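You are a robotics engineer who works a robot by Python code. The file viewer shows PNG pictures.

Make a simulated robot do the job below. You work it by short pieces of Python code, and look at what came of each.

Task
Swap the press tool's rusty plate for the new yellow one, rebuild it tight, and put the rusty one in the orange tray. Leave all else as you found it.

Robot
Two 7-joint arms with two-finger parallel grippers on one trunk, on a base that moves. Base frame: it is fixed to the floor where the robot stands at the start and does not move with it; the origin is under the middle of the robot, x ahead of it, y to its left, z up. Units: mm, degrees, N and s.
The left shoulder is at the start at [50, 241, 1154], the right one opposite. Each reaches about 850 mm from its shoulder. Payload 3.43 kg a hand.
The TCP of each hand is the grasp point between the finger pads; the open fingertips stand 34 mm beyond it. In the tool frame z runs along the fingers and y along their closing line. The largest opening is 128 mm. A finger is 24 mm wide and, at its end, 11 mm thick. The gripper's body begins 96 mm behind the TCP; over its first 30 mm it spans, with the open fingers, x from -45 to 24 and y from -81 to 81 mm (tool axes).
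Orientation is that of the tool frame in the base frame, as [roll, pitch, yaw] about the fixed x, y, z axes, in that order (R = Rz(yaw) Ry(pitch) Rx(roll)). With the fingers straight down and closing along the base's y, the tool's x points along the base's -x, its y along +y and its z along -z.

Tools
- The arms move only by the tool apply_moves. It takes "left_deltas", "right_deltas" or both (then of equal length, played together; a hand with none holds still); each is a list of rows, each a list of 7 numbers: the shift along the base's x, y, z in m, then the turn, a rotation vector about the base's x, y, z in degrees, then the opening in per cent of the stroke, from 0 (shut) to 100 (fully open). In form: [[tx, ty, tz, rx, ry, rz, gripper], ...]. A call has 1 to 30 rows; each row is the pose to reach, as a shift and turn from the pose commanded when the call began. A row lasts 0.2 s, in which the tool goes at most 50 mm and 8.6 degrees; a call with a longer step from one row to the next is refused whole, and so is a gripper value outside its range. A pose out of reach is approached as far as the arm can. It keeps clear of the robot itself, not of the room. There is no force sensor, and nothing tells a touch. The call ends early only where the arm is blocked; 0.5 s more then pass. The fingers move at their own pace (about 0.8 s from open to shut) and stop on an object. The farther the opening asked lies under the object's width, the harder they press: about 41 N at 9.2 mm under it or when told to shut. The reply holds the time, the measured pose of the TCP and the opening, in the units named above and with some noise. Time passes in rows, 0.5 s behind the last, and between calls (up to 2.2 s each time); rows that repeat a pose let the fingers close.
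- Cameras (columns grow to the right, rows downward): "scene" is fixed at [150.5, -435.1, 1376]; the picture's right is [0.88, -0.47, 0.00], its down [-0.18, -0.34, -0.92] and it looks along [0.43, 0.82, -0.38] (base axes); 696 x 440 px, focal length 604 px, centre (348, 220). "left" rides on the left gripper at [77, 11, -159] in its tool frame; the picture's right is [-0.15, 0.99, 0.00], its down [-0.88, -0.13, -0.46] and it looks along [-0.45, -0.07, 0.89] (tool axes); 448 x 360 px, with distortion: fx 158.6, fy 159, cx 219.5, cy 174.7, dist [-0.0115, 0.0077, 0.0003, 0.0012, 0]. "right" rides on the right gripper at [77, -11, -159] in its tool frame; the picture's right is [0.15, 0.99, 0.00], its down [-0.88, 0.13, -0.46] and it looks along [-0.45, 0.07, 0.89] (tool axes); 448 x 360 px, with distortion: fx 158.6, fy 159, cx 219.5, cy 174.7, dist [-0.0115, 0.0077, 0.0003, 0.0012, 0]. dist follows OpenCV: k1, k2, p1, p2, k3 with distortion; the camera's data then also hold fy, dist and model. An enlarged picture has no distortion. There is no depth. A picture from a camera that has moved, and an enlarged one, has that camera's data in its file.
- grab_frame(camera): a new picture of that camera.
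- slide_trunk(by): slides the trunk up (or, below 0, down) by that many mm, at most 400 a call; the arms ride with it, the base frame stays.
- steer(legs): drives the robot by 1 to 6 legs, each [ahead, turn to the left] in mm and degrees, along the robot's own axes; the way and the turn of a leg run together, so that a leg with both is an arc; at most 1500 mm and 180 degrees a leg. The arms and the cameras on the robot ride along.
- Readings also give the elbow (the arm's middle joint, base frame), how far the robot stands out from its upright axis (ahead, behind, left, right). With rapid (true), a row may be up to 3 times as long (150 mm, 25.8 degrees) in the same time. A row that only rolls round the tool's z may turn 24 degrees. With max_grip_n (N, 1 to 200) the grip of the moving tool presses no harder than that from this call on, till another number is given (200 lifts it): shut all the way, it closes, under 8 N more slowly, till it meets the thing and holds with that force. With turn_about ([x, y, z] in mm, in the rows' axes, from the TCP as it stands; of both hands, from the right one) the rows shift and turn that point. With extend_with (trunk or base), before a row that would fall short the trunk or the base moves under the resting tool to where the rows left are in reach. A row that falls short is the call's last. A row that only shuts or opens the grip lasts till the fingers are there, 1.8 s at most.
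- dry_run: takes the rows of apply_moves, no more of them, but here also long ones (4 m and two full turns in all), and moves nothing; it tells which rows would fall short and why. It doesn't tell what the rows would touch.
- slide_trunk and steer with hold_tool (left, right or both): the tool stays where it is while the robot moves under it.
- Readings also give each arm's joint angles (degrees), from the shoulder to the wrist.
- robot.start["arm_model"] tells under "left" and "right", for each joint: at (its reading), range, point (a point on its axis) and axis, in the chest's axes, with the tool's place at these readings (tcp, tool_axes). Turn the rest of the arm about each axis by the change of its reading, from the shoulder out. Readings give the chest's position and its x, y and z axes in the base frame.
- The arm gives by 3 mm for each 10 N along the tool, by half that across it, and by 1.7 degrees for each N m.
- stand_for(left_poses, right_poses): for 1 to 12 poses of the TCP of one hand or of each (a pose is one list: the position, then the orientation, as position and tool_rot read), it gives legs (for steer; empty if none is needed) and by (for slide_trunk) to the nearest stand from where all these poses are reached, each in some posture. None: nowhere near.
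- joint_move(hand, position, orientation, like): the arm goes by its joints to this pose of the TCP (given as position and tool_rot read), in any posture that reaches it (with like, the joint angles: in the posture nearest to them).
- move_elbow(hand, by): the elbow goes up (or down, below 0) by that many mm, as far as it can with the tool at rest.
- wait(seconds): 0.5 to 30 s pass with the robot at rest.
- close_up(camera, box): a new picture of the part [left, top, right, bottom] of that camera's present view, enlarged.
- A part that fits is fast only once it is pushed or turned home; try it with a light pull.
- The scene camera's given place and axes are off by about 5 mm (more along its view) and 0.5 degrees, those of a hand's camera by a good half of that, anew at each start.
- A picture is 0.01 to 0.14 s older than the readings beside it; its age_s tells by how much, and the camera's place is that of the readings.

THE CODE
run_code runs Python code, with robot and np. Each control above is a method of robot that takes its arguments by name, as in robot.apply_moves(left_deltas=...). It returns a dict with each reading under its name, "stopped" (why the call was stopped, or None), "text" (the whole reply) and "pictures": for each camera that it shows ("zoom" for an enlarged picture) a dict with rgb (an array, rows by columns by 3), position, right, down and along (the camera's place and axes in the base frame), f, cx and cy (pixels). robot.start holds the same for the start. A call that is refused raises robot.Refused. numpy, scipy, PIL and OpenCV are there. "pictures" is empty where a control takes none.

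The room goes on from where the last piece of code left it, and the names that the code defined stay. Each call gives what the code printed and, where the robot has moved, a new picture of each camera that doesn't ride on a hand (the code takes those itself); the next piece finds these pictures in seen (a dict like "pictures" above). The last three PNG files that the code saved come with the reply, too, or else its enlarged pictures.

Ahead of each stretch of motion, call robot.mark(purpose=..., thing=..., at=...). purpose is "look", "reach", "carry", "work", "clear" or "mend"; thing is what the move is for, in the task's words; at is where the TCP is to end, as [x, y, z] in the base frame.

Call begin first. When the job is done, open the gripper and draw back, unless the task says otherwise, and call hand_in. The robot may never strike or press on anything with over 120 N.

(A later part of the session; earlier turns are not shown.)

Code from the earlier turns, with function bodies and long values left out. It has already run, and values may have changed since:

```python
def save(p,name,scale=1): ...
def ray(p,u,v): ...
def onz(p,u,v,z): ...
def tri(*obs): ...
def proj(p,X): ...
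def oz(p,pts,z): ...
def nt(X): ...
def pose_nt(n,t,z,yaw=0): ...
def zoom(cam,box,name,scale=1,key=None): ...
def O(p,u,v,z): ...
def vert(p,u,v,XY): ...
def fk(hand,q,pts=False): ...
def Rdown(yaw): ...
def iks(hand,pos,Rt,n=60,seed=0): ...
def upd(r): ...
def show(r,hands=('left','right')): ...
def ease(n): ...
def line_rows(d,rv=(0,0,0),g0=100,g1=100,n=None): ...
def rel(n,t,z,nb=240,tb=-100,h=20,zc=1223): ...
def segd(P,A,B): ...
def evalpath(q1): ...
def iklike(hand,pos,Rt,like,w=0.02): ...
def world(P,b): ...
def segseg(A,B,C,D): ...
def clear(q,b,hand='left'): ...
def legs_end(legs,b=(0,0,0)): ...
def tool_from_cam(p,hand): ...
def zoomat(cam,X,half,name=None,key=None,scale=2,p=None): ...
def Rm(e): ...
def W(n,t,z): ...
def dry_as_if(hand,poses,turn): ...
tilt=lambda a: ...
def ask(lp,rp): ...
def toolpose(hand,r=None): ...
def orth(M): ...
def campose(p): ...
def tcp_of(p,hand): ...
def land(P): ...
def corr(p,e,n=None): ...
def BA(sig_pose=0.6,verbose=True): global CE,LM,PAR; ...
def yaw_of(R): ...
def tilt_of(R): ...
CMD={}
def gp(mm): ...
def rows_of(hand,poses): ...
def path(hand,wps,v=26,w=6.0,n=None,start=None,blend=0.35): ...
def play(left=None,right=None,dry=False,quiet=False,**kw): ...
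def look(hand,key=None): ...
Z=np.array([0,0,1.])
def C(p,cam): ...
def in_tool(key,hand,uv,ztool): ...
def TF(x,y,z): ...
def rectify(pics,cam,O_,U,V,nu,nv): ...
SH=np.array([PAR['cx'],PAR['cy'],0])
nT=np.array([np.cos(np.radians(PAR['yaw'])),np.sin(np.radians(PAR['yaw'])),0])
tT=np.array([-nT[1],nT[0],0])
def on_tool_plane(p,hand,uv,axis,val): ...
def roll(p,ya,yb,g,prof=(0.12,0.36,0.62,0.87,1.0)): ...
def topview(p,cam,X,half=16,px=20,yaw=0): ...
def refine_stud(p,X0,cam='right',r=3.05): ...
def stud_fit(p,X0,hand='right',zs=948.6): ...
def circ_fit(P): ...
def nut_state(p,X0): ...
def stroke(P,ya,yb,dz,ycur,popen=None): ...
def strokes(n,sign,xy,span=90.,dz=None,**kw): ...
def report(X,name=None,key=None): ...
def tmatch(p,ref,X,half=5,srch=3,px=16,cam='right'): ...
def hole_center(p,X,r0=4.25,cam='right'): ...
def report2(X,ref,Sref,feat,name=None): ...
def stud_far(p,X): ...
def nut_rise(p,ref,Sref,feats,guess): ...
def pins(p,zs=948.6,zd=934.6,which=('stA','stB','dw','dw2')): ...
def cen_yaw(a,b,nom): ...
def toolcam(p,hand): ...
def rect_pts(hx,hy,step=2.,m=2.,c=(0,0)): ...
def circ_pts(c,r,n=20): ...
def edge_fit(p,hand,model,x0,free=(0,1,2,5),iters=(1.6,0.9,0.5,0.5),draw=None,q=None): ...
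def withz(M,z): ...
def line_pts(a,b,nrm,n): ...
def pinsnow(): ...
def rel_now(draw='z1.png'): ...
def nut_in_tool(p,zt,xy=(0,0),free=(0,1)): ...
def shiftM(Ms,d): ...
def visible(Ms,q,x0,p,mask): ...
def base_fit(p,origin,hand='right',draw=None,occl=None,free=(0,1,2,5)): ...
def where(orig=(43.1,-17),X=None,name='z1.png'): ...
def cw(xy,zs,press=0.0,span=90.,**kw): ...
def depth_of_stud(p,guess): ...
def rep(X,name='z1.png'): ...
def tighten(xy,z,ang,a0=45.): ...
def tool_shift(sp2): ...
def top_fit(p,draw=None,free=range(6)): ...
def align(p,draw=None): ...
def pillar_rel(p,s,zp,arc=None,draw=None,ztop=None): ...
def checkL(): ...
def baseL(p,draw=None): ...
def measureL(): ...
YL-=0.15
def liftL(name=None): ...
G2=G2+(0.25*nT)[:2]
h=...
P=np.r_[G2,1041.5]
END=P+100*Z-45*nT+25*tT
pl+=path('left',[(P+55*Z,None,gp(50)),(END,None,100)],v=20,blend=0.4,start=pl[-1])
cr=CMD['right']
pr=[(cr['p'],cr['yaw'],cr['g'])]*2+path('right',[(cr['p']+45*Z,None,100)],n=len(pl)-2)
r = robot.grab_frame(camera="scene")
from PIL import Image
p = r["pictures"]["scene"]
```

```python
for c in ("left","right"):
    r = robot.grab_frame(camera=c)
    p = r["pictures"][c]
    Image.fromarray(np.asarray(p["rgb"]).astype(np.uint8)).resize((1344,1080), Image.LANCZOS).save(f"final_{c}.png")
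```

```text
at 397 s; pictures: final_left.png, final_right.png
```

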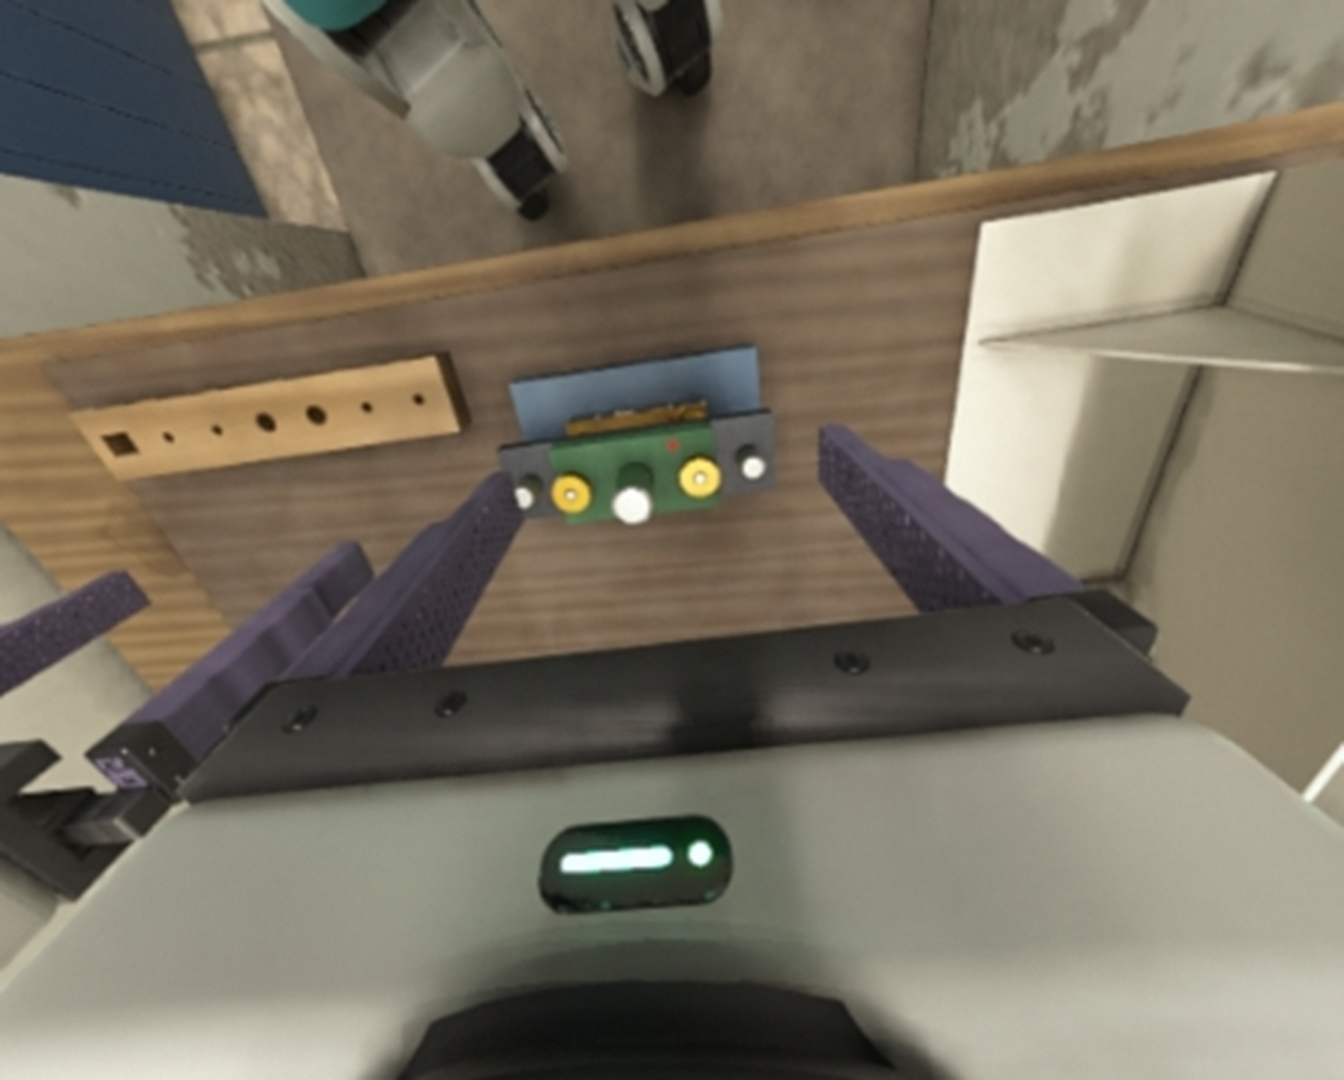

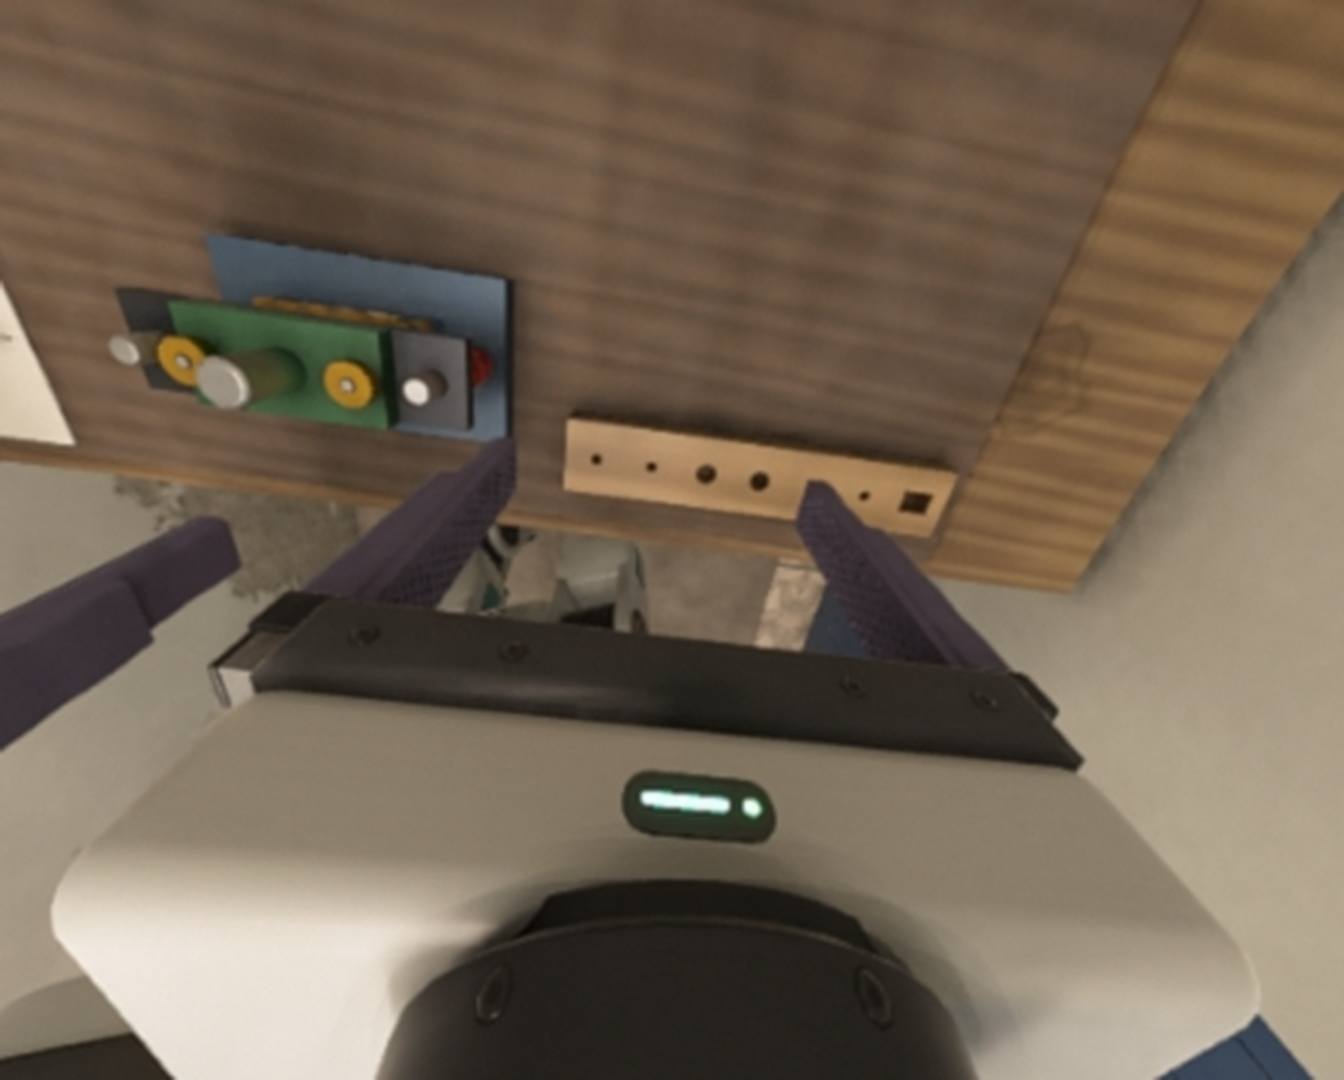

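Request:
hand_in()

```text
Handed in.
```

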